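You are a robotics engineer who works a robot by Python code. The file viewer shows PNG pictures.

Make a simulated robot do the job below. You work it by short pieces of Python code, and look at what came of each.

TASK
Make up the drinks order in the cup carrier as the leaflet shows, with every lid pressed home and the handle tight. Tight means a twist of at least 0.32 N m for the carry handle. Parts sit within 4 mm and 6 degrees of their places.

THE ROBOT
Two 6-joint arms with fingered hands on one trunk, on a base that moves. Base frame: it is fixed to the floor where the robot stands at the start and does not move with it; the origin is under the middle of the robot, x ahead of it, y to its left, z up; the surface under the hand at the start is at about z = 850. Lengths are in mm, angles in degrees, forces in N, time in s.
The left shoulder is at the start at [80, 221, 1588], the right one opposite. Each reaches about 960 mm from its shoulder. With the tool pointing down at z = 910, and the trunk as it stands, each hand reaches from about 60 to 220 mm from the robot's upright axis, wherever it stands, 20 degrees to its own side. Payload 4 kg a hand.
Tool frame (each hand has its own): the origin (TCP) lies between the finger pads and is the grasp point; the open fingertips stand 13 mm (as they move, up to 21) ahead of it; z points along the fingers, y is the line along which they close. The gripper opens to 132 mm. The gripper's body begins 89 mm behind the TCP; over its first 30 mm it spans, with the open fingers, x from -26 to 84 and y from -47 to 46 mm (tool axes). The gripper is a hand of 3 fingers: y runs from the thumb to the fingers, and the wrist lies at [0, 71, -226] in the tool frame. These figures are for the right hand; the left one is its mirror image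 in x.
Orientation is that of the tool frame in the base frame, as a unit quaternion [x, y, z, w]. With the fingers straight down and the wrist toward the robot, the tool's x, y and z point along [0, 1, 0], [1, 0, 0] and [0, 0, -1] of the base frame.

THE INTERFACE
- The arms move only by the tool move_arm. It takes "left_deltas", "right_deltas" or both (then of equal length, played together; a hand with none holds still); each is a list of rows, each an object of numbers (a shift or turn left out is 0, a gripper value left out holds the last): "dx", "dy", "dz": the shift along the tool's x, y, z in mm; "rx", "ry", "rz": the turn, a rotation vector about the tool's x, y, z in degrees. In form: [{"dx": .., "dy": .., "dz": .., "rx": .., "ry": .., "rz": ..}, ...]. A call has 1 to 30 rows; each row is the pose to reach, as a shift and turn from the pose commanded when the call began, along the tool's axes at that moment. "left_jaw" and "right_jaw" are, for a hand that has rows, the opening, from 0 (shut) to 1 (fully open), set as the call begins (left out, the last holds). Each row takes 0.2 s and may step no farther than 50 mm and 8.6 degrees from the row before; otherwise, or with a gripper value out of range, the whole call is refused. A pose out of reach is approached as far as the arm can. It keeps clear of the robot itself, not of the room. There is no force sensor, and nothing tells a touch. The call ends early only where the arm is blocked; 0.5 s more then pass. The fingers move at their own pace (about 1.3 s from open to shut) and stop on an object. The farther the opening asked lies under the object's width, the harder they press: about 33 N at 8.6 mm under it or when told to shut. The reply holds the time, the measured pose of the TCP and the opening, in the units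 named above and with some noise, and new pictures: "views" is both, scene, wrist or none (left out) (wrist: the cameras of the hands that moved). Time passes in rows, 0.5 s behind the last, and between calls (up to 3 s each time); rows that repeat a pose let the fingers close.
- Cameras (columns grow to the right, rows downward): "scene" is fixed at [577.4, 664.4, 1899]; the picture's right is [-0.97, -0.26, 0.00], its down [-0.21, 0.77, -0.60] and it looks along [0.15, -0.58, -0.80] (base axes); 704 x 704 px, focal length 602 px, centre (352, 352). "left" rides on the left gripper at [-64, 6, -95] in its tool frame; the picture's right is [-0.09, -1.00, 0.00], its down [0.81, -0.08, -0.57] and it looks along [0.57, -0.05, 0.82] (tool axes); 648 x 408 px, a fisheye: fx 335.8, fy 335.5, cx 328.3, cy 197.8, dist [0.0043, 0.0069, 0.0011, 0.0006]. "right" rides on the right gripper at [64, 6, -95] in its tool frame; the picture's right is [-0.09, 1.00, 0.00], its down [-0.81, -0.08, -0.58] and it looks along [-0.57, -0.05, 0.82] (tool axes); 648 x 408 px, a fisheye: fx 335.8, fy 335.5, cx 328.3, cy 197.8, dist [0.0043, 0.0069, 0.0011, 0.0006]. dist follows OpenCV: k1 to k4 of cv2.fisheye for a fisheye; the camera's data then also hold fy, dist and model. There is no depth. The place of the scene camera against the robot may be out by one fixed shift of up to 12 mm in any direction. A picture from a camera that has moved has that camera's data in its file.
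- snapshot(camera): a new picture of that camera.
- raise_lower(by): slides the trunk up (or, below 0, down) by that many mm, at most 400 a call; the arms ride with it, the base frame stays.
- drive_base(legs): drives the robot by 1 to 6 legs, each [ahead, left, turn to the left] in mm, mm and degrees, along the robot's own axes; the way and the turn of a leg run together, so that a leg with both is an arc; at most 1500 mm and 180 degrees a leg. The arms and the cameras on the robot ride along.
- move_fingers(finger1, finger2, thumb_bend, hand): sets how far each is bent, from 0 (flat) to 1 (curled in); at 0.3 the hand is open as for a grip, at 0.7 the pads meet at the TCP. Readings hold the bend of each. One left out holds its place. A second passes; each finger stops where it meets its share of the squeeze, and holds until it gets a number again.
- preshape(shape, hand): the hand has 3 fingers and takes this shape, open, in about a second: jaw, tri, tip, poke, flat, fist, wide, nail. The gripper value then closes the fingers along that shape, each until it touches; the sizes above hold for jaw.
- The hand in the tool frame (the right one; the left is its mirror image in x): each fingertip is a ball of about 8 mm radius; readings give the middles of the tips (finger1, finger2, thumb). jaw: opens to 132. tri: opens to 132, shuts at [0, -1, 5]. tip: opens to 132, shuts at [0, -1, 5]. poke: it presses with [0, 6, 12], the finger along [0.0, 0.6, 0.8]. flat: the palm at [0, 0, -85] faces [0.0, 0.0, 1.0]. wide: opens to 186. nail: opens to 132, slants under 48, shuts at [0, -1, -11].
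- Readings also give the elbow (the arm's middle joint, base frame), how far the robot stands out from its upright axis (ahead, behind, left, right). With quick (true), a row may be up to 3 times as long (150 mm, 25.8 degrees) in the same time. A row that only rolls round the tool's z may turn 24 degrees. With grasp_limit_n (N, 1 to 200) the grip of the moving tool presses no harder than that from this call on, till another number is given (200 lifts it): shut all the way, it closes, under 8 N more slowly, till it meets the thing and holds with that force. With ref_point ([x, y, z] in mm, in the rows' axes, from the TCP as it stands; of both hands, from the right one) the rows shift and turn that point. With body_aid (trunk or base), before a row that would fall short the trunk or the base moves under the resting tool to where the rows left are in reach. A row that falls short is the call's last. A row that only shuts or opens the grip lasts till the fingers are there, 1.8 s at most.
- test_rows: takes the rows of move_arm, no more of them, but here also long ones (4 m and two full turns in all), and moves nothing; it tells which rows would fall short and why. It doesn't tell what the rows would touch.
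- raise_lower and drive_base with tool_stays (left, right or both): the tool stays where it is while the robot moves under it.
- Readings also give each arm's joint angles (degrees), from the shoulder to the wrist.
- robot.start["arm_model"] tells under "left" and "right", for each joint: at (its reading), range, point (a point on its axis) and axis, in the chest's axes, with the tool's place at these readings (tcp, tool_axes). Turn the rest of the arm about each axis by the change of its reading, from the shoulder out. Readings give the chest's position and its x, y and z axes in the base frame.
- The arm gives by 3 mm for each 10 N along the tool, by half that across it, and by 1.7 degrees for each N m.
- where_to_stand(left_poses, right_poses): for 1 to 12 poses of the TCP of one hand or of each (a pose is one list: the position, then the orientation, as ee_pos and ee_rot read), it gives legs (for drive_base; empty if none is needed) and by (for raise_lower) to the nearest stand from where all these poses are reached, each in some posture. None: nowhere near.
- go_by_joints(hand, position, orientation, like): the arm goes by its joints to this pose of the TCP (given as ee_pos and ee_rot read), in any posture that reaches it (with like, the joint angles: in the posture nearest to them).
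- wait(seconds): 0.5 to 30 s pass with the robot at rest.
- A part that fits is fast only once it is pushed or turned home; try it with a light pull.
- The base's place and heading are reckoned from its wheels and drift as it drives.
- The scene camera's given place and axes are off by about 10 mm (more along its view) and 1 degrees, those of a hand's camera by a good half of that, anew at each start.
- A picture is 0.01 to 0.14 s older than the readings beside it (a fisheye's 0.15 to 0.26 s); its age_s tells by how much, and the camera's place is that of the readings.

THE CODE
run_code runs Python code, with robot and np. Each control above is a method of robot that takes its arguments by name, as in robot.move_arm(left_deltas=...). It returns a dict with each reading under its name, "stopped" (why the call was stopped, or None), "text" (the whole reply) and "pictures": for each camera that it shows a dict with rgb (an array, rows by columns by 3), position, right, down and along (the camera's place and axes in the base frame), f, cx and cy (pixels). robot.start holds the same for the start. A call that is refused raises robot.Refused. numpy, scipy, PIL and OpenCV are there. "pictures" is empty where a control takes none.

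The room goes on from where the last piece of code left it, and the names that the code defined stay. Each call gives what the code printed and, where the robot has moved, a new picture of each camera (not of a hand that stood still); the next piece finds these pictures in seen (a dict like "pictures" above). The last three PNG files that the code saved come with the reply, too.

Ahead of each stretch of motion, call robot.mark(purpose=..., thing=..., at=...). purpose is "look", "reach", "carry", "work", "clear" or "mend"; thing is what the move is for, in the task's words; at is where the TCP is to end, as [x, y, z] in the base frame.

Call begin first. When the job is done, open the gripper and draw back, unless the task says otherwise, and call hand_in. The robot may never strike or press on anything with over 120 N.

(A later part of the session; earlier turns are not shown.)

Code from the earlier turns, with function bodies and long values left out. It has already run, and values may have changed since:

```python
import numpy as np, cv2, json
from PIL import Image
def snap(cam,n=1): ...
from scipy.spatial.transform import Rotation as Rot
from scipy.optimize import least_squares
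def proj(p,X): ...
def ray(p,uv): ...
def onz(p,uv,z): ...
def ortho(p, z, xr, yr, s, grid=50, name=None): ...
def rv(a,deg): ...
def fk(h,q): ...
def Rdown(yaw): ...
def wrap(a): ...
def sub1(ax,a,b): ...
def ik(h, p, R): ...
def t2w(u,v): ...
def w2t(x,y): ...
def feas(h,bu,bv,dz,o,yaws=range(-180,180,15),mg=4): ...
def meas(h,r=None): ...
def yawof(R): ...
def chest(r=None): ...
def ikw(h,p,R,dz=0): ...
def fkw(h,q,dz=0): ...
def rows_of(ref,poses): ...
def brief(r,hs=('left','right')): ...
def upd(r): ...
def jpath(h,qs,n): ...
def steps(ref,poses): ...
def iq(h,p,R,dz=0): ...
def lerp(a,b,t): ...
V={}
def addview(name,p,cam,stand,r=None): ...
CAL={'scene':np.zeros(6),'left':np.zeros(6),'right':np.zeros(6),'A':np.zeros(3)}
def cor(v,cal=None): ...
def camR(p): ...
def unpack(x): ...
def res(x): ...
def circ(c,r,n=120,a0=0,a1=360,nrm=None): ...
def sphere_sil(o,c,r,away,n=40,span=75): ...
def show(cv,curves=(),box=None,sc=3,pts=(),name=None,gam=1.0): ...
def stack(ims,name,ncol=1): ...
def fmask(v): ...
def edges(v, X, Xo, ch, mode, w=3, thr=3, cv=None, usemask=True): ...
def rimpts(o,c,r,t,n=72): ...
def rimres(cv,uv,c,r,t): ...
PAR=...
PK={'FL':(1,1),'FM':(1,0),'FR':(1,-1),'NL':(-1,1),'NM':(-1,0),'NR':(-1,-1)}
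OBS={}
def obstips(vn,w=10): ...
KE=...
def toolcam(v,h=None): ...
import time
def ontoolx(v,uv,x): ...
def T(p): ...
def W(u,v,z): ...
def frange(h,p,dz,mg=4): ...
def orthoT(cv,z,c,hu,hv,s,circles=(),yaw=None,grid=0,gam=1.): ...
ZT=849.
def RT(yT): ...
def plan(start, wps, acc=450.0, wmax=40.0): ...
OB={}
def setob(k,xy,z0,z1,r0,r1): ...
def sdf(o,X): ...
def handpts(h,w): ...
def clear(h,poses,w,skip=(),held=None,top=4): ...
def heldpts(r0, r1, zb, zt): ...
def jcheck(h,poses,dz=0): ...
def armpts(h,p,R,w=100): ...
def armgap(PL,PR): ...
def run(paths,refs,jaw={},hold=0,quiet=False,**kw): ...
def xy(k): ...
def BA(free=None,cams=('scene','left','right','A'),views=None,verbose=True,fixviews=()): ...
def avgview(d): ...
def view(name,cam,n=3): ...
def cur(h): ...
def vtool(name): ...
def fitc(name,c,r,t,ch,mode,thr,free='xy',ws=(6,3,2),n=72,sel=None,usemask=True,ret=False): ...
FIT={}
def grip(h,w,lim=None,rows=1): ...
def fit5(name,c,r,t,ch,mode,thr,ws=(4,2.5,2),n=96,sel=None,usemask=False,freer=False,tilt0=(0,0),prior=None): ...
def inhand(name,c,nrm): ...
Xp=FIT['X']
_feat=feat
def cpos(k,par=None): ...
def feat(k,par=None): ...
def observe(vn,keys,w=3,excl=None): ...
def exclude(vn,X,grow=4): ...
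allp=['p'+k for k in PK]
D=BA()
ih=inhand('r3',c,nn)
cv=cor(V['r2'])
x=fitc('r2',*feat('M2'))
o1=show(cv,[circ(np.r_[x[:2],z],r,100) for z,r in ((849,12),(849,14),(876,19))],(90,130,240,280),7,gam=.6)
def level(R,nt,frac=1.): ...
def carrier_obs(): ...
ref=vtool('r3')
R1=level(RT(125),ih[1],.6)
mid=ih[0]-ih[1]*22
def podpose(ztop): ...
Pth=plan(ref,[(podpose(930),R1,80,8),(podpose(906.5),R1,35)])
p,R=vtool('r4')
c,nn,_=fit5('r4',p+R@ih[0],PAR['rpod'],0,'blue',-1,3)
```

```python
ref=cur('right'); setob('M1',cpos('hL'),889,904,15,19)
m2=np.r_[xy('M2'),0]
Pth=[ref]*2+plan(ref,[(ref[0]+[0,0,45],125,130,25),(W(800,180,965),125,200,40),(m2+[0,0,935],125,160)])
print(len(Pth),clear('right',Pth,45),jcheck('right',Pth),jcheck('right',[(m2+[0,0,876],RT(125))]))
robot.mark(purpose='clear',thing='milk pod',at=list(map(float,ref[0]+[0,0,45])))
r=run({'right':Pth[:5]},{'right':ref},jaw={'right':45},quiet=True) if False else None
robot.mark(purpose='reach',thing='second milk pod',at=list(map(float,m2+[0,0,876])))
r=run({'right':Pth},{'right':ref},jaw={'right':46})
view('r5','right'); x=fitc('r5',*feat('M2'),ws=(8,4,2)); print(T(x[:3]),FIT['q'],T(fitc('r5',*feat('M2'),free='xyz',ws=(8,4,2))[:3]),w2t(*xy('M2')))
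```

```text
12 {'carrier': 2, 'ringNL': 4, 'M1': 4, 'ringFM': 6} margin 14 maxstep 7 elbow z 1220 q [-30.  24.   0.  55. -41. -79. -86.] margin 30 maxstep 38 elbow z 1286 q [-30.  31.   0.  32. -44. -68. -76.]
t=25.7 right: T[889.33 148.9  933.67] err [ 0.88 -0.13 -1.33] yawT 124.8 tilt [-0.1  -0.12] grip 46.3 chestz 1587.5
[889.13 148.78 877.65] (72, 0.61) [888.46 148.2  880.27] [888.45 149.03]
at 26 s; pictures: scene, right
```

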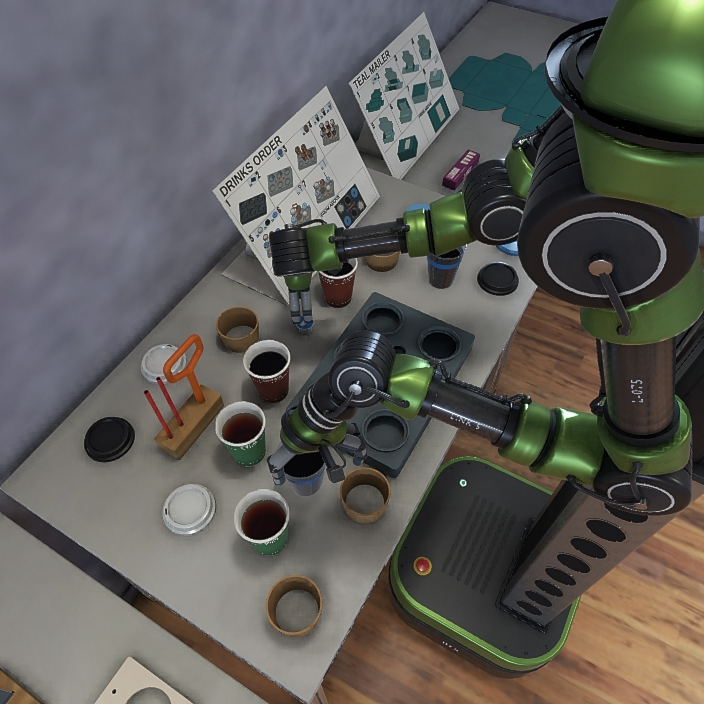

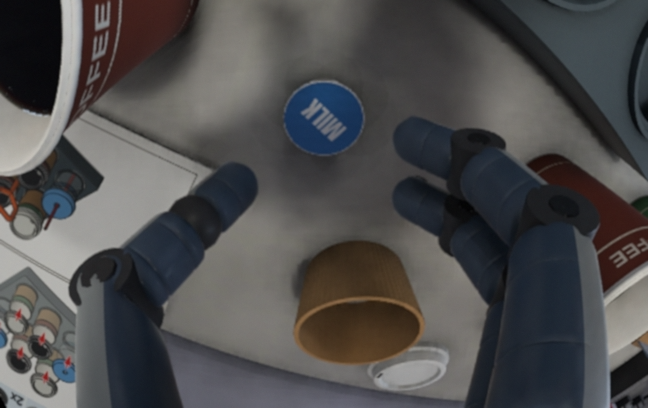

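```python
p,R=vtool('r4'); exclude('r4',np.vstack([circ(c,19,40),circ(c-nn*28,14,40)]))
KE['r4']=['hR','nut','pFM','pFL']; KE['r5']=['M2','S3','R2']
for n in ('r4','r5'): observe(n,KE[n],6)
D=BA(verbose=False)
for n in ('r4','r5'): observe(n,KE[n],2.5)
t0=time.time(); D=BA(); print(time.time()-t0)
for n in V:
    if n in CAL: print(n,CAL[n])
ref=vtool('r5'); x=fitc('r5',*feat('M2'),free='xyz'); print(T(x[:3]),FIT['q'])
g=np.r_[x[:2],x[2]-2.5]-RT(125)@np.array([0,1.0,0])
Pth=plan(ref,[(g+[0,0,14],125,90,6),(g,125,40)])
print(len(Pth),clear('right',Pth,47,skip=('M2',)),jcheck('right',Pth))
```

```text
scene [-3.9  -5.09 10.36  1.54  0.37 -0.03] +- [1.83 1.74 1.74 0.08 0.09 0.08]
left [-1.29  1.06 -3.13  0.35 -0.13 -0.26] +- [0.38 0.45 0.85 0.06 0.08 0.08]
right [ 1.66  1.15  5.2   0.54 -0.24  0.17] +- [0.31 0.4  0.75 0.05 0.07 0.07]
A [ 2.72 -3.67  0.49] +- [0.73 1.16 0.07]
{'cx': 701.3, 'cy': 1.9, 'cyaw': -15.3, 'dh': 58.1, 'ztop': 889.0, 'rhole': 16.3, 'znut': 898.1, 'rnut': 11.0, 'rnh': 3.3, 'zpod': 877.7, 'rpod': 18.2, 'zcup': 964.2, 'rcup': 41.3, 'tcup': 2.6, 'zsl': 905.9, 'rsl': 42.3, 'M1x': 869.1, 'M1y': -15.8, 'M2x': 896.9, 'M2y': -86.3, 'G1x': 817.1, 'G1y': 366.4, 'G2x': 910.7, 'G2y': 220.2, 'R1x': 912.6, 'R1y': 78.9, 'R2x': 853.4, 'R2y': -191.5, 'S1x': 734.4, 'S1y': 467.9, 'S2x': 673.9, 'S2y': 260.3, 'S3x': 1024.3, 'S3y': -29.2, 'S4x': 786.8, 'S4y': -331.5, 'rtip': 7.5, 'rthumb': 8.6, 'rp': 34.4, 'pu': 65.9, 'pv': 114.6}
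4.024321556091309
r0 [-0.32  0.54  0.62  0.01 -0.03 -0.01]
rA [ 0.52 -0.06 -0.42 -0.14 -0.04 -0.14]
lA [-0.2  -0.49  0.17  0.02  0.03  0.08]
rB [-1.85 -0.48  0.79 -0.13 -0.07  0.05]
lB [-1.18 -0.85 -0.08  0.01 -0.08 -0.02]
r1 [ 0.86  0.13  0.07  0.02 -0.07  0.27]
l1 [ 0.13  0.54  0.33 -0.02  0.07 -0.05]
r2 [ 0.27  0.24 -0.53 -0.02 -0.03 -0.01]
r3 [1.31 0.5  0.45 0.23 0.23 0.04]
r4 [ 0.16 -0.39 -0.41  0.23  0.07 -0.2 ]
r5 [ 0.27  0.35 -0.98 -0.19 -0.07  0.02]
[888.48 148.72 878.12] (72, 0.09)
5 {'table': 14, 'R2': 25, 'carrier': 43, 'leaf': 45} margin 30 maxstep 6 elbow z 1265 q [-30.  31.   0.  32. -44. -67. -75.]
at 26 s; pictures: none, as the robot has not moved
```

```python
r=run({'right':Pth},{'right':ref})
r=grip('right',0,8)
if 24<r['right_grip_width']<40:
    ref=cur('right'); hr=cpos('hR'); OB.pop('M2')
    Pth=plan(ref,[(ref[0]+W(-3,0,50),125,130,25),(W(800,140,958),125,180,40),(np.r_[hr,955],125,160)])
    print(len(Pth),clear('right',Pth,33,held=heldpts(13,19,26,-2)),jcheck('right',Pth))
    robot.mark(purpose='carry',thing='second milk pod',at=list(map(float,np.r_[hr,905])))
    r=run({'right':Pth},{'right':ref})
    view('r6','right'); p,R=vtool('r6')
    c,nn,_=fit5('r6',p+R@np.array([0,1,-2.]),PAR['rpod'],0,'blue',-1,3,ws=(8,4,2)); ih=inhand('r6',c,nn); print(ih[0],np.degrees(ih[1][:2]),FIT['q'])
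```

```text
t=27.3 right: T[889.5  147.5  876.28] err [ 0.45 -0.4   0.66] yawT 125.4 tilt [ 0.16 -0.01] grip 46.3 chestz 1587.5
t 28.7 grip 28.2 tips [[12.2, 21.6, 5.2], [-11.7, 20.7, 4.6], [0.5, -21.2, 2.5]] pos [889.87 148.16 875.5 ] None
10 {'table': 10, 'R2': 12, 'ringFM': 35, 'carrier': 35} margin 17 maxstep 12 elbow z 1211 q [-46.  -7.   0.  98. -40. -98. -82.]
t=31.4 right: T[676.76 125.25 953.36] err [ 0.15 -0.   -1.64] yawT 124.9 tilt [ 0.3  -0.12] grip 25.3 chestz 1587.7
[ 0.47  2.87 -7.36] [1.63 2.64] (96, 0.08)
at 31 s; pictures: scene, right
```

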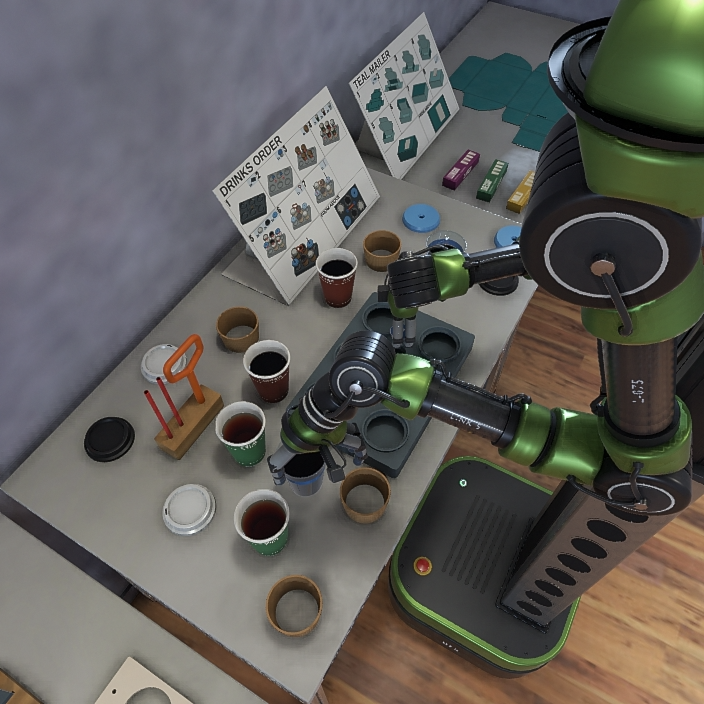

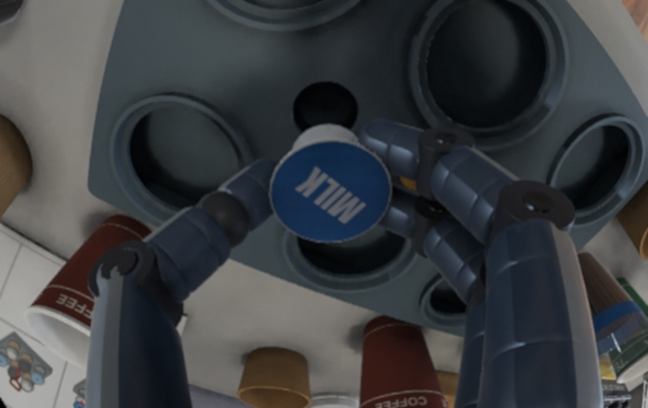

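```python
def localize(name,keys,ws=(7,3,2)):
    KE[name]=keys
    for w in ws:
        observe(name,keys,w); D=BA(free=[],cams=(),views=[name],verbose=False)
    print(name,'corr',CAL[name],{b:(len(e),round(float(np.median(abs(e))),2)) for (a,b),e in D.items()})
exclude('r6',np.vstack([circ(c,19,40),circ(c-nn*28,14,40)]))
localize('r6',['hR','pFR','pNM','pFM','pNL'])
ref=vtool('r6'); R1=level(RT(125),ih[1],.5); mid=ih[0]-ih[1]*25
def podpose(z): 
    p=np.r_[cpos('hR'),0]-R1@mid; p[2]=z; return p
Pth=plan(ref,[(podpose(925),R1,80,8),(podpose(903.3),R1,35)])
print(len(Pth),clear('right',Pth,26),clear('right',Pth[-1:]*2,43),jcheck('right',Pth))
r=run({'right':Pth},{'right':ref})
view('r7','right'); p,R=vtool('r7')
c,nn,_=fit5('r7',p+R@ih[0],PAR['rpod'],0,'blue',-1,3); print(inhand('r7',c,nn),T(c),np.degrees(T(nn)[:2]),w2t(*cpos('hR')))
if np.linalg.norm((c-nn*25)[:2]-cpos('hR'))<2.5 and c[2]<914:
    ref=cur('right'); setob('M2',cpos('hR'),889,904,15,19)
    Pth=[ref]*2+plan(ref,[(ref[0]+[0,0,55],125,130)])
    robot.mark(purpose='clear',thing='second milk pod',at=list(map(float,ref[0]+[0,0,55])))
    r=run({'right':Pth},{'right':ref},jaw={'right':45})
```

```text
r6 corr [ 0.28 -0.23 -0.45 -0.02  0.06 -0.1 ] {'hR': (30, 0.5), 'pFR': (19, 1.35), 'pNM': (26, 0.52), 'pFM': (24, 0.63), 'pNL': (22, 0.07)}
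6 {'carrier': 1, 'ringFR': 8, 'ringNM': 11, 'nut': 11} {'carrier': 1, 'ringFR': 3, 'ringNM': 5, 'nut': 8} margin 18 maxstep 3 elbow z 1211 q [-44.  -5.   0.  88. -38. -91. -79.]
t=33.0 right: T[677.14 124.78 905.17] err [-0.7   1.26  1.87] yawT 124.9 tilt [-1.46  0.6 ] grip 25.4 chestz 1587.7
(array([ 0.48,  2.86, -7.41]), array([ 0.03,  0.04, -1.  ])) [675.3  126.77 912.65] [-1.45  0.49] [676.62 125.25]
t=35.5 right: T[677.89 124.59 959.33] err [ 0.75 -0.18 -0.84] yawT 124.9 tilt [-0.12  0.34] grip 44.7 chestz 1587.7
at 36 s; pictures: scene, right
```

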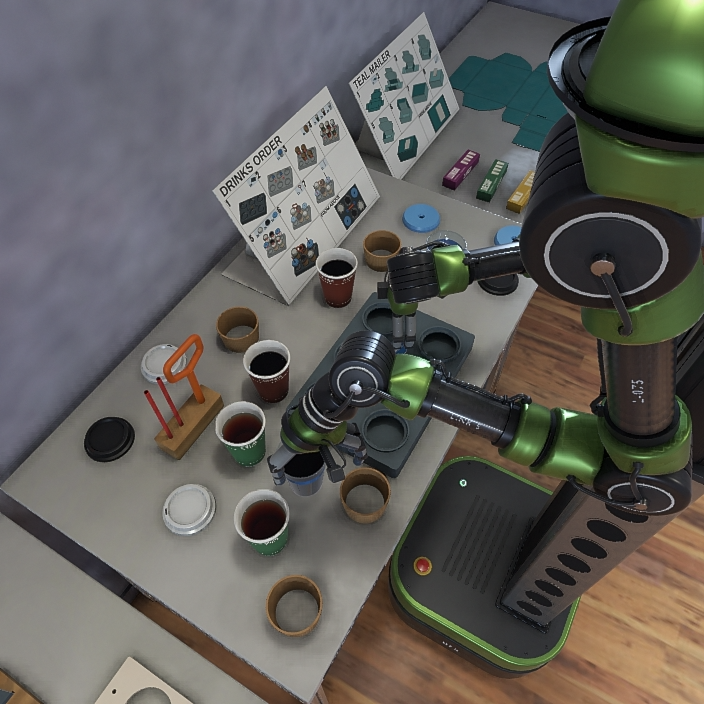

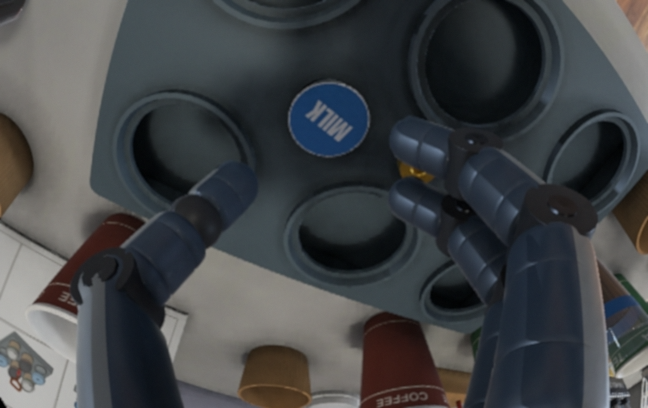

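```python
view('r8','right')
PAR['rp2']=34.4
def feat(k,par=None):
    par=par or PAR
    if k[0]=='p': return np.r_[cpos(k[1:],par),par['ztop']],par['rp2' if k[1:] in('FR','NL') else 'rp'],0,'g',1,1.5
    if k=='nut': return np.r_[cpos('nut',par),par['znut']],par['rnut'],0,'yel',-1,6
    return _feat(k,par)
localize('r8',['pFR','pNM','pFM','pNL','pFL'])
D=BA()
for n in KE: observe(n,KE[n],2)
D=BA()
print({f'{a}.{b}':round(float(np.median(abs(e))),2) for (a,b),e in D.items() if np.median(abs(e))>.35 and isinstance(b,str)})
c,nn,_=fit5('r8',np.r_[cpos('hR'),903],PAR['rpod'],0,'blue',-1,3,ws=(8,4,2)); print(T(c),np.degrees(T(nn)[:2]),w2t(*cpos('hR')))
ims=[orthoT(cor(V[n]),z,cpos(k),56,56,4.5,[(cpos(k),r) for r in (35,40,45)],gam=.5) for n,k,z in (('r8','NM',889),('r8','FR',889),('r4','NL',889),('r8','NM',895),('r8','FR',895),('r4','NL',895))]
stack(ims,'o.png',3)
```

```text
r8 corr [ 0.52  1.39 -1.3   0.07  0.21  0.22] {'pFR': (17, 0.21), 'pNM': (32, 0.96), 'pFM': (28, 0.31), 'pNL': (21, 0.6), 'pFL': (10, 0.97)}
scene [-3.65 -5.54  9.99  1.56  0.38 -0.01] +- [1.81 1.73 1.7  0.08 0.09 0.08]
left [-1.37  1.08 -3.24  0.34 -0.15 -0.25] +- [0.38 0.45 0.84 0.06 0.07 0.08]
right [ 1.92  1.09  5.31  0.57 -0.16  0.21] +- [0.3  0.4  0.75 0.04 0.06 0.07]
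A [ 2.52 -3.78  0.5 ] +- [0.7  1.12 0.07]
{'cx': 701.2, 'cy': 1.8, 'cyaw': -15.2, 'dh': 58.0, 'ztop': 888.9, 'rhole': 16.2, 'znut': 898.1, 'rnut': 11.0, 'rnh': 3.3, 'zpod': 877.7, 'rpod': 18.2, 'zcup': 964.3, 'rcup': 41.3, 'tcup': 2.6, 'zsl': 905.9, 'rsl': 42.3, 'M1x': 869.1, 'M1y': -15.8, 'M2x': 896.9, 'M2y': -86.3, 'G1x': 817.0, 'G1y': 366.4, 'G2x': 910.6, 'G2y': 220.2, 'R1x': 912.5, 'R1y': 78.9, 'R2x': 853.4, 'R2y': -191.5, 'S1x': 734.2, 'S1y': 467.9, 'S2x': 673.7, 'S2y': 260.2, 'S3x': 1024.4, 'S3y': -29.1, 'S4x': 786.8, 'S4y': -331.5, 'rtip': 7.5, 'rthumb': 8.6, 'rp': 34.5, 'pu': 66.0, 'pv': 114.6, 'rp2': 34.5}
scene [-3.72 -5.34 10.05  1.55  0.38 -0.01] +- [1.81 1.72 1.7  0.08 0.09 0.08]
left [-1.35  1.06 -3.22  0.35 -0.15 -0.24] +- [0.38 0.45 0.84 0.06 0.07 0.08]
right [ 1.94  1.07  5.28  0.58 -0.15  0.22] +- [0.3  0.4  0.75 0.04 0.06 0.07]
A [ 2.52 -3.67  0.49] +- [0.7  1.12 0.07]
{'cx': 701.2, 'cy': 1.8, 'cyaw': -15.3, 'dh': 58.0, 'ztop': 888.9, 'rhole': 16.2, 'znut': 898.1, 'rnut': 11.0, 'rnh': 3.3, 'zpod': 877.8, 'rpod': 18.3, 'zcup': 964.4, 'rcup': 41.3, 'tcup': 2.6, 'zsl': 905.9, 'rsl': 42.3, 'M1x': 869.1, 'M1y': -15.8, 'M2x': 896.9, 'M2y': -86.3, 'G1x': 817.0, 'G1y': 366.4, 'G2x': 910.6, 'G2y': 220.3, 'R1x': 912.5, 'R1y': 78.9, 'R2x': 853.4, 'R2y': -191.5, 'S1x': 734.2, 'S1y': 468.0, 'S2x': 673.7, 'S2y': 260.2, 'S3x': 1024.4, 'S3y': -29.0, 'S4x': 786.7, 'S4y': -331.5, 'rtip': 7.5, 'rthumb': 8.6, 'rp': 34.5, 'pu': 66.0, 'pv': 114.6, 'rp2': 34.5}
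{'s0.M1': 0.36, 'rA.hL': 0.51, 'rA.hR': 0.37, 'rA.M1': 0.35, 'rA.M2': 0.36, 'lA.hL': 0.52, 'lA.hR': 0.79, 'lA.S1': 0.5, 'lB.S3': 0.53, 'r1.S3': 0.57, 'l1.S2': 0.36, 'lA.pFL': 0.52, 'lB.pNR': 0.4, 'l1.pFL': 0.37, 'l1.pFM': 0.49, 'r3.hR': 0.56, 'r4.hR': 1.09, 'r4.pFM': 1.05, 'r5.S3': 0.4, 'r6.pFR': 1.29, 'r6.pNM': 0.37, 'r6.pFM': 0.61, 'r8.pNM': 0.9, 'r8.pNL': 0.53, 'r8.pFL': 0.99}
[677.31 127.88 903.53] [-0.51  0.16] [676.6  125.25]
at 36 s; pictures: o.png
```

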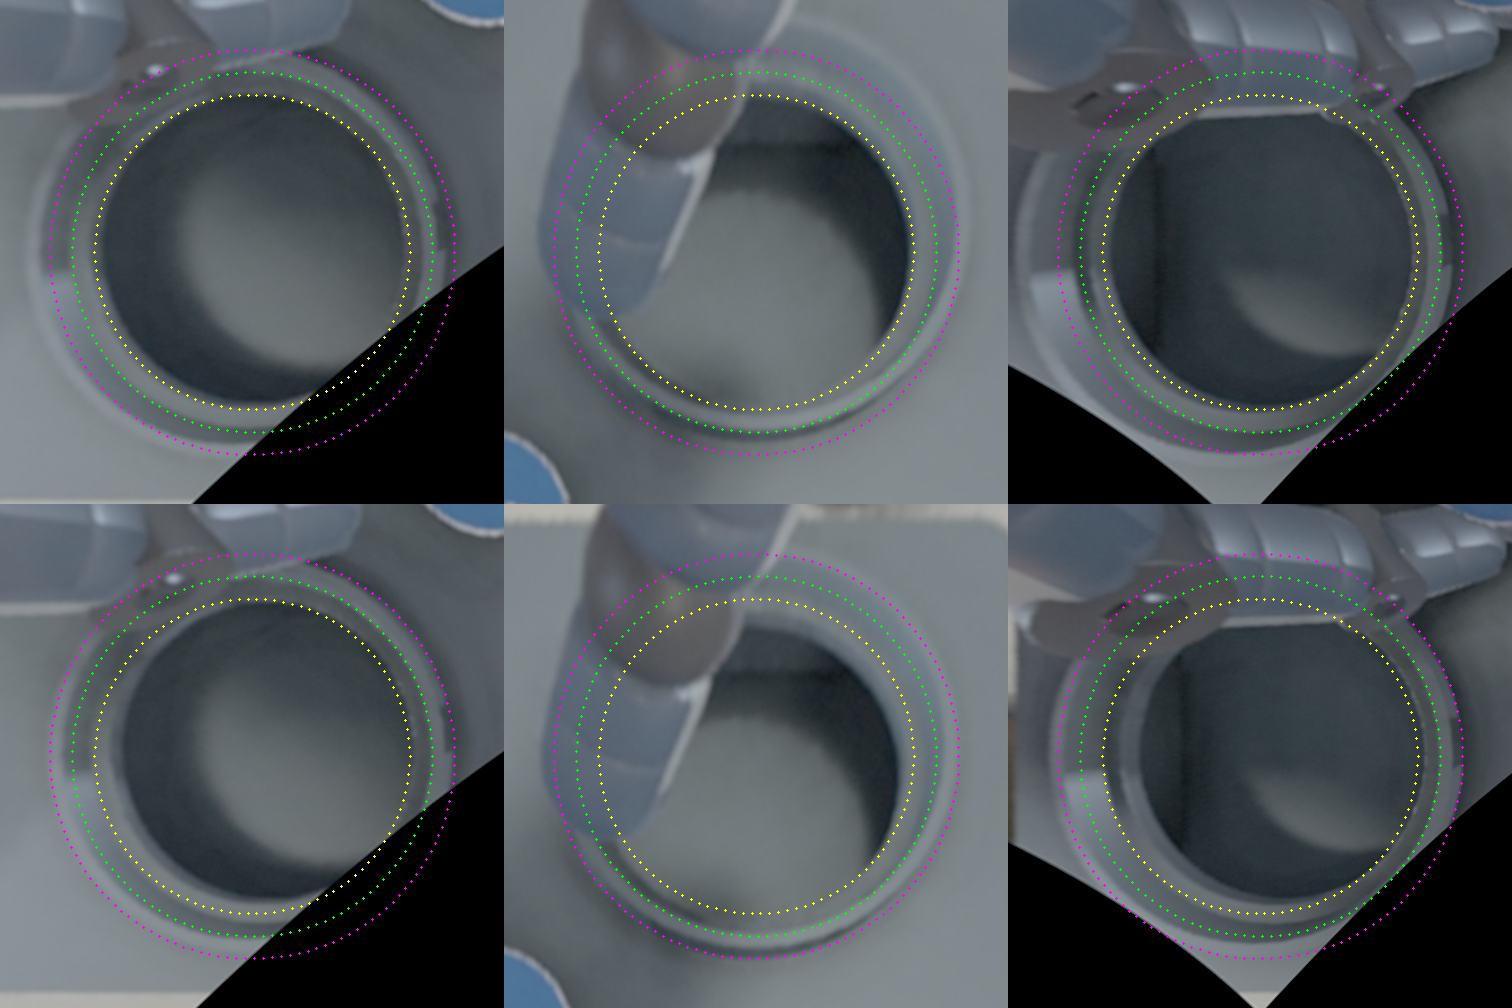

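```python
for n in ('s0','rA','lA','rB','lB','l1'):
    KE[n]=[k for k in KE[n] if k[0]!='p']
    for k in [k for k in OBS if k[0]==n and k[1][0]=='p']: OBS.pop(k)
D=BA(verbose=False)
for n in KE: observe(n,KE[n],2)
D=BA()
print({f'{a}.{b}':round(float(np.median(abs(e))),2) for (a,b),e in D.items() if np.median(abs(e))>.35 and isinstance(b,str)})
for n in V:
    if n in CAL: print(n,CAL[n])
c,nn,_=fit5('r8',np.r_[cpos('hR'),903],PAR['rpod'],0,'blue',-1,3,ws=(8,4,2)); print(T(c),np.degrees(T(nn)[:2]),w2t(*cpos('hR')))
s3=xy('S3'); s2=xy('S2')
a=show(cor(V['r5']),[circ(np.r_[s3,849],r,150) for r in (36,39)]+[circ(np.r_[s3,906],r,150) for r in (41,44)],(285,225,435,375),5,gam=.7)
b=show(cor(V['l1']),[circ(np.r_[s2,849],r,150) for r in (36,39)]+[circ(np.r_[s2,906],r,150) for r in (41,44)],(160,-10,310,140),5,gam=.7)
stack([a,b],'o.png',2)
```

```text
scene [-5.24 -5.7   9.23  1.56  0.3   0.03] +- [2.01 1.88 1.77 0.09 0.1  0.09]
left [-1.28  1.06 -3.21  0.33 -0.15 -0.28] +- [0.39 0.45 0.85 0.07 0.08 0.08]
right [ 1.87  1.11  5.07  0.57 -0.15  0.24] +- [0.31 0.4  0.75 0.04 0.06 0.07]
A [ 2.18 -3.72  0.48] +- [0.72 1.2  0.07]
{'cx': 701.3, 'cy': 1.6, 'cyaw': -15.1, 'dh': 57.9, 'ztop': 889.3, 'rhole': 16.1, 'znut': 898.2, 'rnut': 11.1, 'rnh': 3.3, 'zpod': 877.5, 'rpod': 18.3, 'zcup': 964.1, 'rcup': 41.2, 'tcup': 2.7, 'zsl': 905.8, 'rsl': 42.3, 'M1x': 868.9, 'M1y': -15.7, 'M2x': 896.8, 'M2y': -86.4, 'G1x': 817.0, 'G1y': 366.5, 'G2x': 910.6, 'G2y': 220.2, 'R1x': 912.5, 'R1y': 78.8, 'R2x': 853.4, 'R2y': -191.8, 'S1x': 734.2, 'S1y': 468.3, 'S2x': 673.6, 'S2y': 260.4, 'S3x': 1024.3, 'S3y': -29.0, 'S4x': 786.5, 'S4y': -331.7, 'rtip': 7.5, 'rthumb': 8.5, 'rp': 34.7, 'pu': 65.7, 'pv': 114.4, 'rp2': 34.7}
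{'lA.hL': 0.61, 'lA.hR': 0.46, 'lA.S1': 0.47, 'lB.S3': 0.54, 'r1.S3': 0.53, 'rA.nut': 0.39, 'r3.hR': 0.51, 'r3.pFR': 0.37, 'r4.hR': 0.98, 'r4.pFM': 1.12, 'r5.S3': 0.38, 'r6.pFR': 1.1, 'r6.pNM': 0.37, 'r6.pFM': 0.64, 'r8.pNM': 0.67, 'r8.pNL': 0.76, 'r8.pFL': 0.83}
r0 [-0.01  0.42  0.81  0.02 -0.04 -0.02]
rA [ 0.25 -0.27 -0.72 -0.13 -0.04 -0.13]
lA [-0.24 -0.16 -0.1   0.04  0.01  0.05]
rB [-2.08 -0.71  0.9  -0.13 -0.11  0.  ]
lB [-1.15 -0.98  0.14 -0.03 -0.06  0.01]
r1 [ 0.67  0.2   0.42 -0.04 -0.08  0.17]
l1 [-0.06  0.58  0.31 -0.01  0.08 -0.05]
r2 [ 0.05  0.21 -0.71 -0.03 -0.04 -0.02]
r3 [1.31 0.04 0.77 0.25 0.14 0.01]
r4 [ 0.05 -0.59 -0.13  0.26  0.07 -0.2 ]
r5 [ 0.08  0.31 -1.04 -0.18 -0.05  0.03]
r6 [ 0.58 -0.36  0.07 -0.05 -0.03 -0.02]
r8 [ 0.51  1.35 -0.72  0.06  0.19  0.19]
[677.53 128.01 903.75] [-0.5   0.19] [676.84 125.11]
at 36 s; pictures: o.png
```

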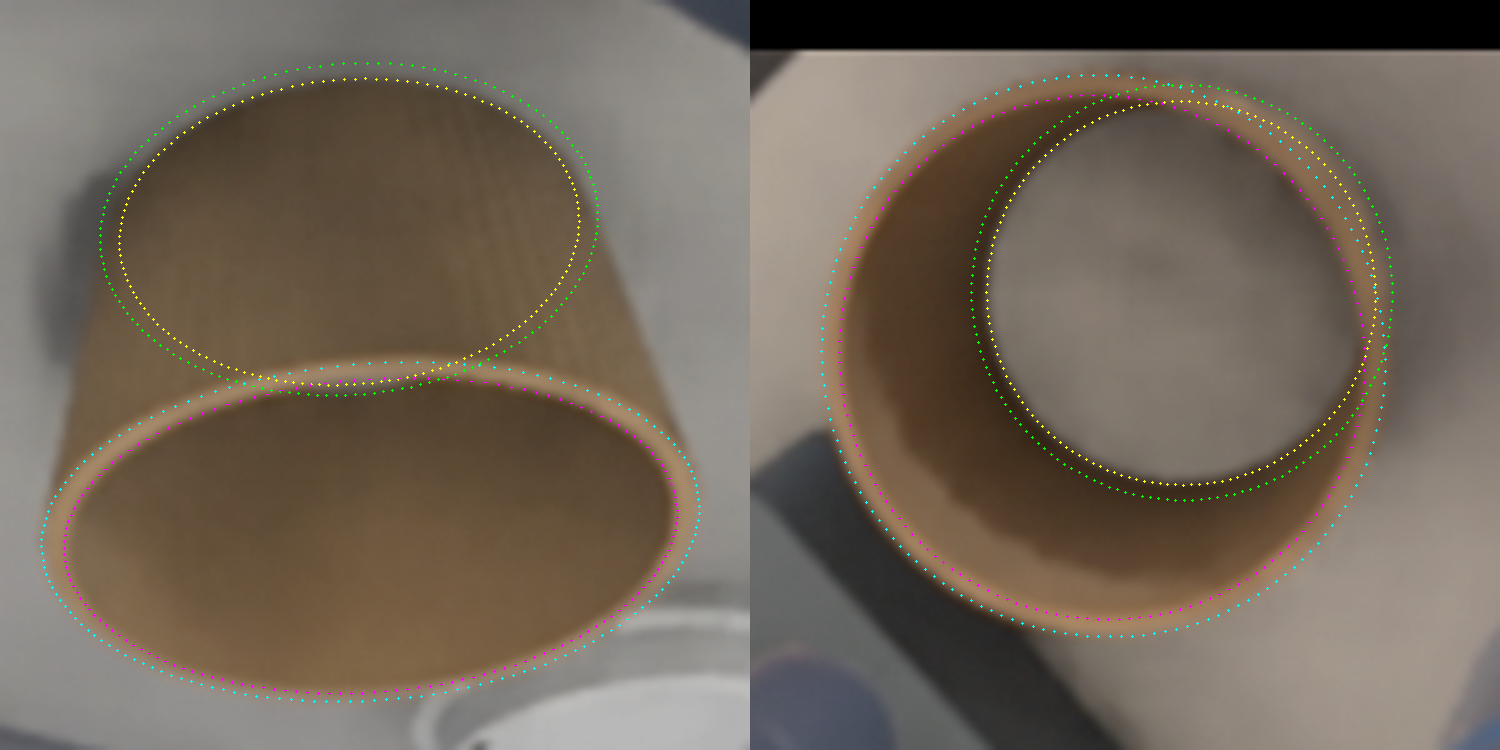

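```python
PAR.update(zp=889.,zr=895.,rr=43.3)
def feat(k,par=None):
    par=par or PAR
    if k[0]=='p': return np.r_[cpos(k[1:],par),par['zp']],par['rp'],0,'g',1,1.5
    if k[0]=='q': return np.r_[cpos(k[1:],par),par['zr']],par['rr'],0,'g','ridge',.25
    if k=='nut': return np.r_[cpos('nut',par),par['znut']],par['rnut'],0,'yel',-1,6
    return _feat(k,par)
PAR.pop('rp2')
for k in PK:
    x=fitc('s0',np.r_[cpos(k),895],43.3,0,'g','ridge',.6,free='xyr',ws=(1.5,1.2,1)); print(k,T(x[:3])[:2]-w2t(*cpos('nut')),x[3].round(1),FIT['q'])
D=BA()
print({f'{a}.{b}':round(float(np.median(abs(e))),2) for (a,b),e in D.items() if np.median(abs(e))>.35 and isinstance(b,str)})
ims=[show(cor(V[n]),[rimpts(cor(V[n])['position'],*feat(k)[:3],100)[0] for k in KE[n]],(0,0,648,360),2.3,gam=.5,pts=[u for kk,u in OBS.items() if kk[0]==n]) for n in ('r8',)]
stack(ims,'o.png')
```

```text
FL [ 67.27 114.01] 42.6 (72, 0.06)
FM [66.8  -1.63] 42.7 (72, 0.07)
FR [  66.24 -117.25] 42.6 (72, 0.1)
NL [-65.16 114.51] 42.6 (72, 0.07)
NM [-65.72  -1.3 ] 42.6 (72, 0.12)
NR [ -66.23 -117.23] 42.7 (72, 0.13)
scene [-5.11 -5.23 10.43  1.54  0.3   0.02] +- [2.03 1.88 1.77 0.09 0.1  0.09]
left [-1.29  1.02 -3.04  0.34 -0.11 -0.27] +- [0.39 0.45 0.85 0.07 0.08 0.08]
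right [ 1.81  1.46  5.29  0.4  -0.2   0.25] +- [0.31 0.4  0.75 0.05 0.06 0.07]
A [ 2.45 -3.17  0.45] +- [0.72 1.2  0.07]
{'cx': 701.1, 'cy': 1.9, 'cyaw': -15.2, 'dh': 57.8, 'ztop': 890.1, 'rhole': 16.2, 'znut': 898.5, 'rnut': 11.0, 'rnh': 3.3, 'zpod': 877.7, 'rpod': 18.2, 'zcup': 964.3, 'rcup': 41.2, 'tcup': 2.7, 'zsl': 905.9, 'rsl': 42.2, 'M1x': 869.0, 'M1y': -15.9, 'M2x': 896.7, 'M2y': -86.4, 'G1x': 816.9, 'G1y': 366.2, 'G2x': 910.3, 'G2y': 220.1, 'R1x': 912.2, 'R1y': 78.8, 'R2x': 853.4, 'R2y': -191.5, 'S1x': 734.2, 'S1y': 467.8, 'S2x': 673.6, 'S2y': 260.2, 'S3x': 1023.7, 'S3y': -29.1, 'S4x': 786.4, 'S4y': -331.3, 'rtip': 7.5, 'rthumb': 8.6, 'rp': 35.2, 'pu': 66.0, 'pv': 114.8, 'zp': 887.6, 'zr': 895.0, 'rr': 43.3}
{'rA.hR': 0.42, 'lA.hL': 0.59, 'lA.hR': 0.47, 'lA.S1': 0.46, 'lB.S3': 0.56, 'r1.S3': 0.57, 'r3.hR': 0.37, 'r4.hR': 0.48, 'r5.S3': 0.42, 'r6.hR': 0.36, 'r6.pFR': 0.38, 'r6.pFM': 0.83, 'r8.pNM': 0.46, 'r8.pFM': 0.36, 'r8.pNL': 1.25, 'r8.pFL': 0.75}
at 36 s; pictures: o.png
```

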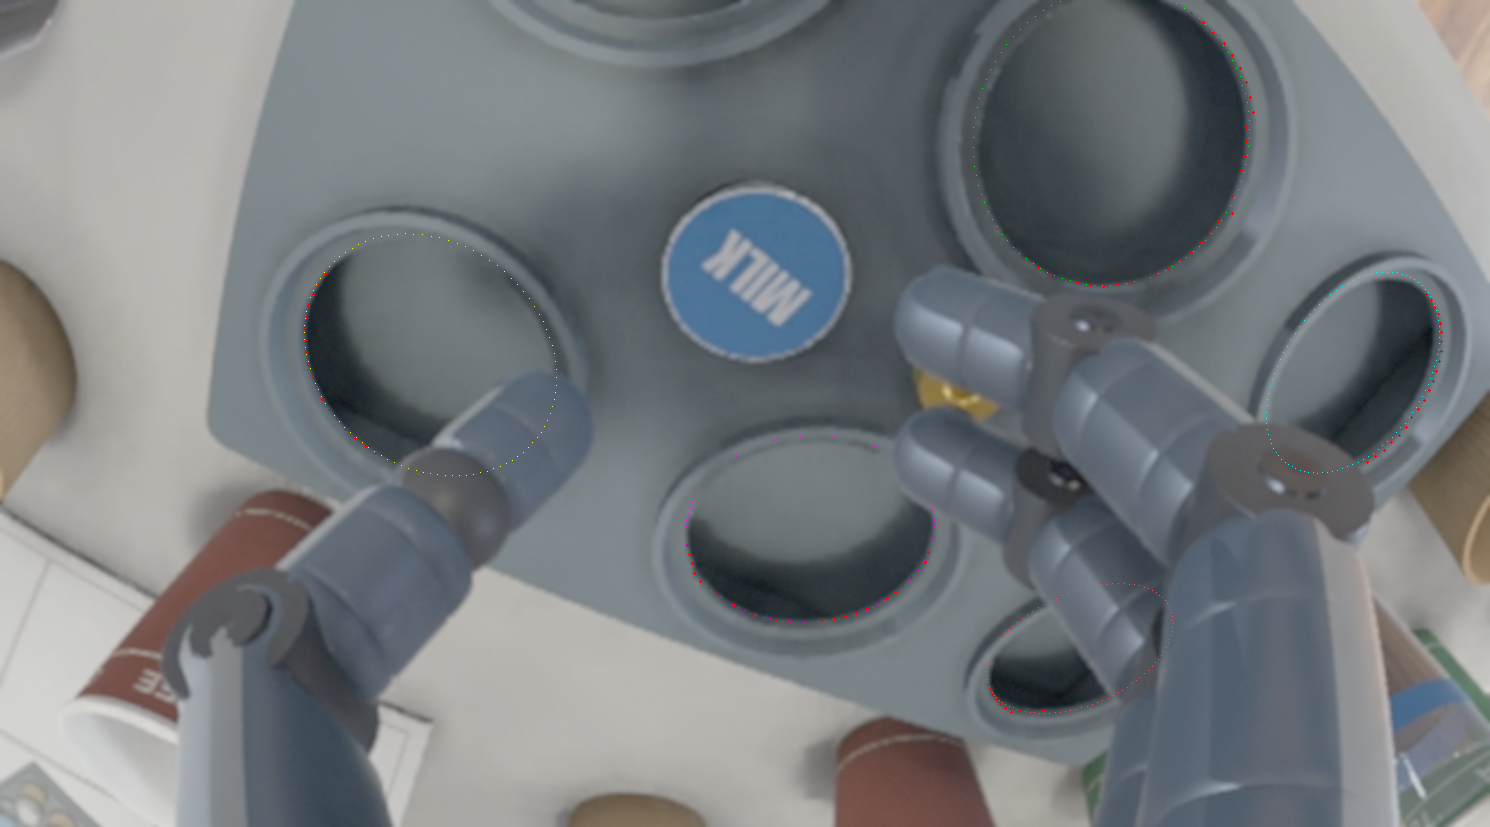

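```python
PAR.update(pu=66.05,pv=115.6,zr=897.,rr=42.6)
KE['s0']+=['q'+k for k in PK]; observe('s0',KE['s0'],1.5)
FREE=[k for k in PAR if k not in('pu','pv','rnh')]
D=BA(free=FREE); carrier_obs()
def fitm(name,c,circles,tilt0=(0,0),free='xyzab',ws=(5,3,2),n=90,usemask=True,prior=None,quiet=False):
    # circles: (r,dz,t,ch,mode,thr,lo,hi): used where lo<s<hi, s>0 on the side away from the camera
    v=V[name]; cv=cor(v); x=np.r_[c,tilt0].astype(float); ii=['xyzab'.index(a) for a in free]; x0=x.copy()
    def fr(x):
        Rr=Rot.from_rotvec(np.radians([-x[4],x[3],0])).as_matrix(); c2=dict(cv); c2['position']=Rr.T@(cv['position']-x[:3]); c2['R']=cv['R']@Rr; return c2,Rr
    for w in ws:
        c2,Rr=fr(x); U=[]
        for r,dz,t,ch,mode,thr,lo,hi in circles:
            cc=np.array([0,0,dz]); X,Xo,_=rimpts(c2['position'],cc,r,t,n); uv,idx=edges(v,X,Xo,ch,mode,w,thr,c2,usemask)
            d=X[idx]-c2['position']; s=(d*(X[idx]-cc)/r).sum(1)/np.abs(d[:,2]); uv=uv[(s>lo)&(s<hi)]
            if v.get('excl') is not None and usemask and len(uv): uv=uv[~v['excl'][uv[:,1].astype(int),uv[:,0].astype(int)]]
            U.append(uv)
        def f(y,det=False):
            z=x.copy(); z[ii]=y; c3=fr(z)[0]; e=[rimres(c3,u,np.array([0,0,q[1]]),q[0],q[2]) if len(u) else np.zeros(0) for u,q in zip(U,circles)]
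            return e if det else np.concatenate(e+([(z-x0)*np.array(prior)] if prior is not None else []))
        s=least_squares(f,x[ii],loss='cauchy',f_scale=max(.5,w/4)); x[ii]=s.x
    c2,Rr=fr(x); FIT['uv']=np.vstack(U); FIT['Xs']=[rimpts(c2['position'],np.array([0,0,q[1]]),q[0],q[2],160)[0]@Rr.T+x[:3] for q in circles]
    FIT['q']=[(len(e),round(float(np.median(e)),2),round(float(np.median(abs(e))),2)) if len(e) else 0 for e in f(s.x,True)]
    if not quiet: print(name,'fit T',T(x[:3]),'lean',np.degrees(T(Rr[:,2])[:2]),FIT['q'])
    return x[:3],Rr[:,2]
def showfit(name,sc=3.2,gam=.7,pad=25,extra=(),save='o.png'):
    cv=cor(V[name]); u=proj(cv,np.vstack(FIT['Xs'])); b=np.r_[u.min(0)-pad,u.max(0)+pad]; b=np.clip(b,0,[cv['rgb'].shape[1],cv['rgb'].shape[0]]*2)
    return show(cv,list(FIT['Xs'])+list(extra),b,sc,[FIT['uv']],save,gam)
SL=[(40.8,0,0,'g',1,2,0.0,9),(40.8,0,0,'brown',1,3,-9,-.15),(43.8,0,0,'brown',-1,3,0.05,9)]
cR,cL=cur('right'),cur('left')
PRr=plan(cR,[(W(740,60,1020),125,200,50),(W(830,-100,1010),125,220,40),(np.r_[xy('S4'),955],125,130)])
PLl=plan(cL,[(W(590,435,1030),-132,130,30),(np.r_[xy('S2'),955],-133,110)])
print(len(PRr),len(PLl),jcheck('right',PRr),jcheck('left',PLl),clear('right',PRr,104),clear('left',PLl,104),armgap(PLl,PRr))
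print(clear('right',[(np.r_[xy('S4'),z],RT(125)) for z in (955,900)],104,skip=('S4',)),clear('left',[(np.r_[xy('S2'),z],RT(-133)) for z in (955,900)],104,skip=('S2',)))
```

```text
scene [-5.37 -4.28  8.82  1.49  0.29  0.03] +- [1.84 1.65 1.23 0.07 0.09 0.08]
left [-1.07  0.93 -3.43  0.36 -0.11 -0.28] +- [0.37 0.45 0.8  0.06 0.08 0.08]
right [ 1.7   1.53  5.01  0.38 -0.19  0.25] +- [0.3  0.4  0.74 0.04 0.06 0.07]
A [ 2.14 -3.58  0.45] +- [0.68 1.18 0.07]
{'cx': 701.0, 'cy': 1.7, 'cyaw': -15.2, 'dh': 58.0, 'ztop': 889.8, 'rhole': 16.3, 'znut': 898.0, 'rnut': 11.1, 'zpod': 877.5, 'rpod': 18.3, 'zcup': 964.2, 'rcup': 41.2, 'tcup': 2.7, 'zsl': 905.9, 'rsl': 42.3, 'M1x': 869.2, 'M1y': -15.9, 'M2x': 896.9, 'M2y': -86.6, 'G1x': 817.0, 'G1y': 366.8, 'G2x': 910.6, 'G2y': 220.4, 'R1x': 912.4, 'R1y': 78.8, 'R2x': 853.6, 'R2y': -191.9, 'S1x': 734.1, 'S1y': 468.5, 'S2x': 673.5, 'S2y': 260.7, 'S3x': 1024.1, 'S3y': -29.3, 'S4x': 786.5, 'S4y': -332.0, 'rtip': 7.5, 'rthumb': 8.4, 'rp': 35.4, 'zp': 887.1, 'zr': 897.7, 'rr': 42.5}
11 7 margin 17 maxstep 7 elbow z 1211 q [   1.    3.    0.   87.  -34.  -69. -119.] margin 15 maxstep 6 elbow z 1243 q [  -5.  -37.    0.  119.  -35.  -59. -117.] {'S4': 39, 'nut': 54, 'ringFR': 55, 'ringNM': 56} {'C1': 16, 'S2': 38, 'carrier': 55, 'G1': 65} 152
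{'C2': 36, 'table': 38, 'R2': 58, 'carrier': 63} {'carrier': 7, 'C1': 16, 'table': 38, 'ringNL': 43}
at 36 s; pictures: none, as the robot has not moved
```

```python
robot.mark(purpose='reach',thing='sleeves',at=list(map(float,np.r_[xy('S2'),901])))
r=run({'right':PRr,'left':PLl},{'right':cR,'left':cL},jaw={'right':102,'left':102})
view('r9','right'); view('l2','left')
cS4,_=fitm('r9',np.r_[xy('S4'),906],SL,free='xyz'); a=showfit('r9',3,save=None); print(w2t(*xy('S4')))
cS2,_=fitm('l2',np.r_[xy('S2'),906],SL,free='xyz'); b=showfit('l2',3,save=None); print(w2t(*xy('S2')))
stack([a,b],'o.png',2)
```

```text
t=38.3 right: T[ 844.61 -117.3   956.35] err [-1.01 -0.17  1.35] yawT 125.4 tilt [-0.06 -0.08] grip 101.9 chestz 1587.7
t=38.3 left: T[581.71 427.55 955.82] err [-1.42  1.43  0.82] yawT -132.8 tilt [-0.09  0.11] grip 104.3 chestz 1587.7
r9 fit T [ 843.8  -116.79  905.78] lean [0. 0.] [(41, 0.07, 0.12), 0, (64, -0.02, 0.13)]
[ 845.62 -117.13]
l2 fit T [582.2  427.08 906.92] lean [0. 0.] [(61, -0.06, 0.15), (9, -0.21, 0.21), (62, 0.12, 0.27)]
[583.13 426.12]
at 38 s; pictures: scene, right, left, o.png
```

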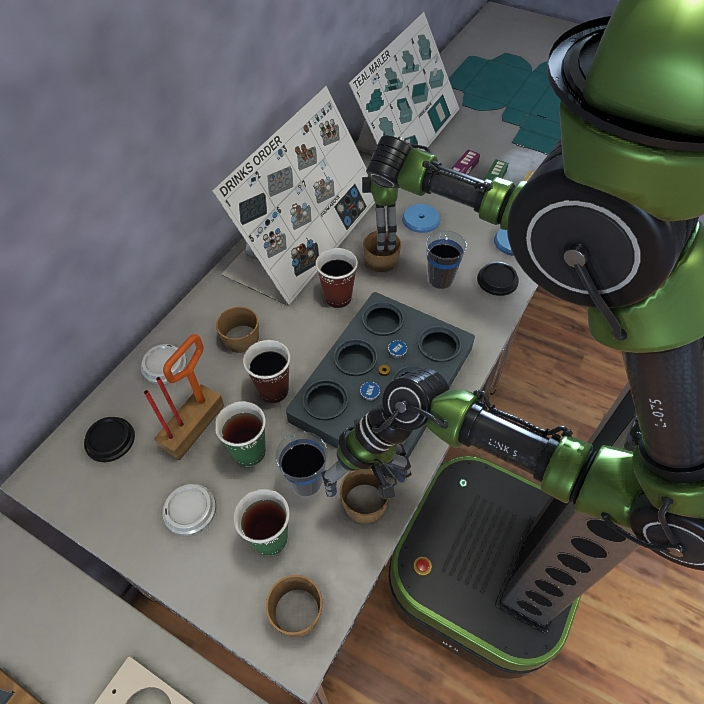

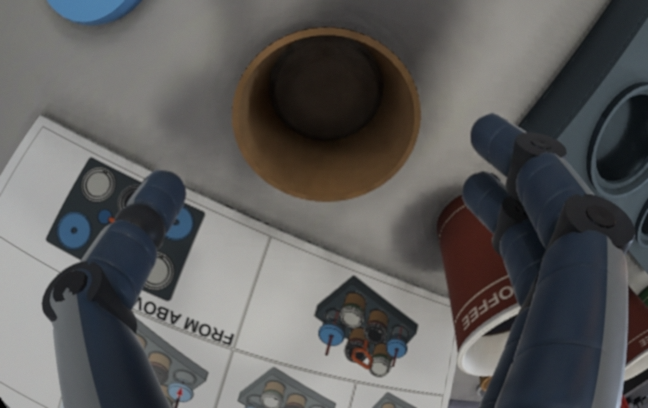

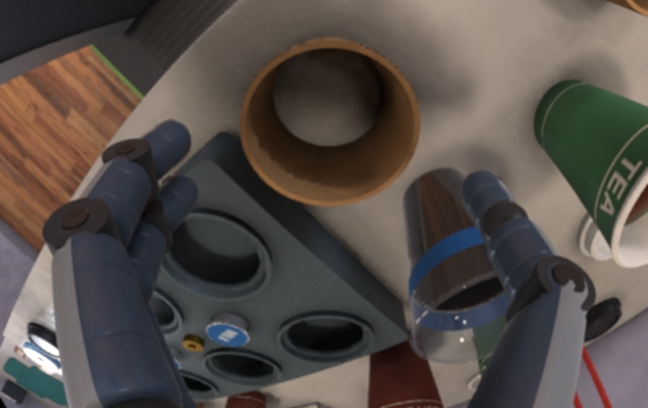

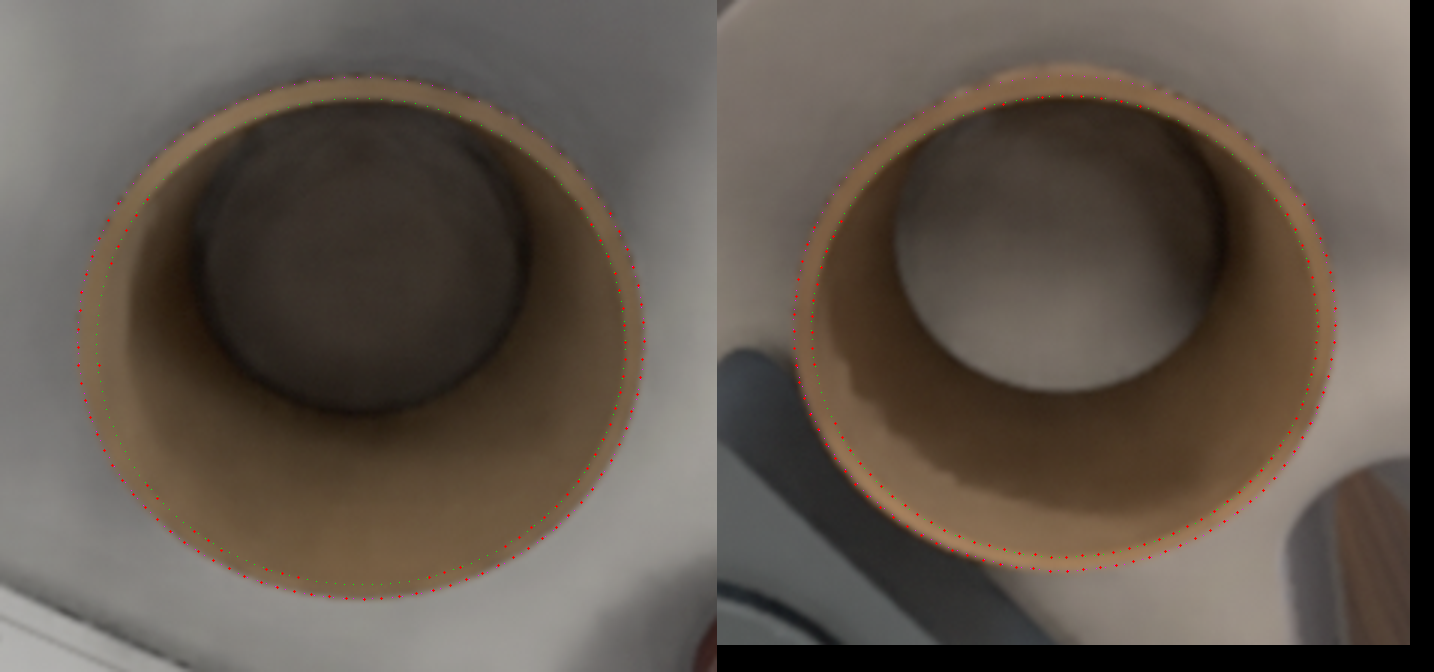

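```python
SL=[(40.8,0,0,'g',1,2,-9,9),(43.8,0,0,'brown',-1,3,0.17,9)]
def down(ref,g,yaw,slow=16,v=110): return plan(ref,[(g+[0,0,slow],yaw,v,6),(g,yaw,45)])
refs={'right':vtool('r9'),'left':vtool('l2')}
gR=np.r_[cS4[:2],cS4[2]-5]-RT(125)[:,1]*.7; gL=np.r_[cS2[:2],cS2[2]-5.5]-RT(-133)[:,1]*.7
r=run({'right':down(refs['right'],gR,125),'left':down(refs['left'],gL,-133)},refs)
r=upd(robot.move_arm(left_deltas=[{}],right_deltas=[{}],left_jaw=0,right_jaw=0,grasp_limit_n=8))
for h in ('left','right'): print(r[h+'_grip_width'],r[h+'_fingertips'])
view('r10','right'); view('l3','left')
def held(name,guess,model,**kw):
    p,R=vtool(name); t0=np.degrees((R@guess[1])[:2]); c,nn=fitm(name,p+R@guess[0],model,tilt0=t0,**kw); ih=inhand(name,c,nn); print('  in hand',ih[0],np.degrees(ih[1][:2])); return ih,c,nn
UP=np.array([0,0,-1.])
ihR,_,_=held('r10',(np.array([0,.7,-5]),UP),SL,usemask=False); a=showfit('r10',2.4,save=None)
ihL,_,_=held('l3',(np.array([0,.7,-5]),UP),SL,usemask=False); b=showfit('l3',2.4,save=None)
stack([a,b],'o.png',2)
```

```text
t=39.9 right: T[ 845.33 -117.54  900.23] err [ 1.13 -0.17 -0.54] yawT 124.9 tilt [ 0.03 -0.11] grip 101.9 chestz 1587.7
t=39.9 left: T[584.   427.01 900.31] err [ 1.32 -0.58 -1.12] yawT -133.3 tilt [ 0.08 -0.35] grip 104.3 chestz 1587.7
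78.2 [[-12.1, 47.9, 5.2], [11.8, 48.2, 4.9], [0.4, -47.0, 3.7]]
77.3 [[11.5, 49.8, 5.2], [-12.7, 48.3, 5.0], [0.2, -45.8, 4.3]]
r10 fit T [ 842.75 -115.01  907.04] lean [-0.11  0.8 ] [(48, -0.01, 0.09), (58, -0.02, 0.15)]
  in hand [ 0.58  3.51 -6.81] [-0.33  0.61]
l3 fit T [582.6  426.01 907.12] lean [0.37 0.4 ] [(68, -0.07, 0.12), (54, 0.16, 0.24)]
  in hand [-0.6   1.64 -6.51] [ 0.29 -0.36]
at 42 s; pictures: scene, right, left, o.png
```

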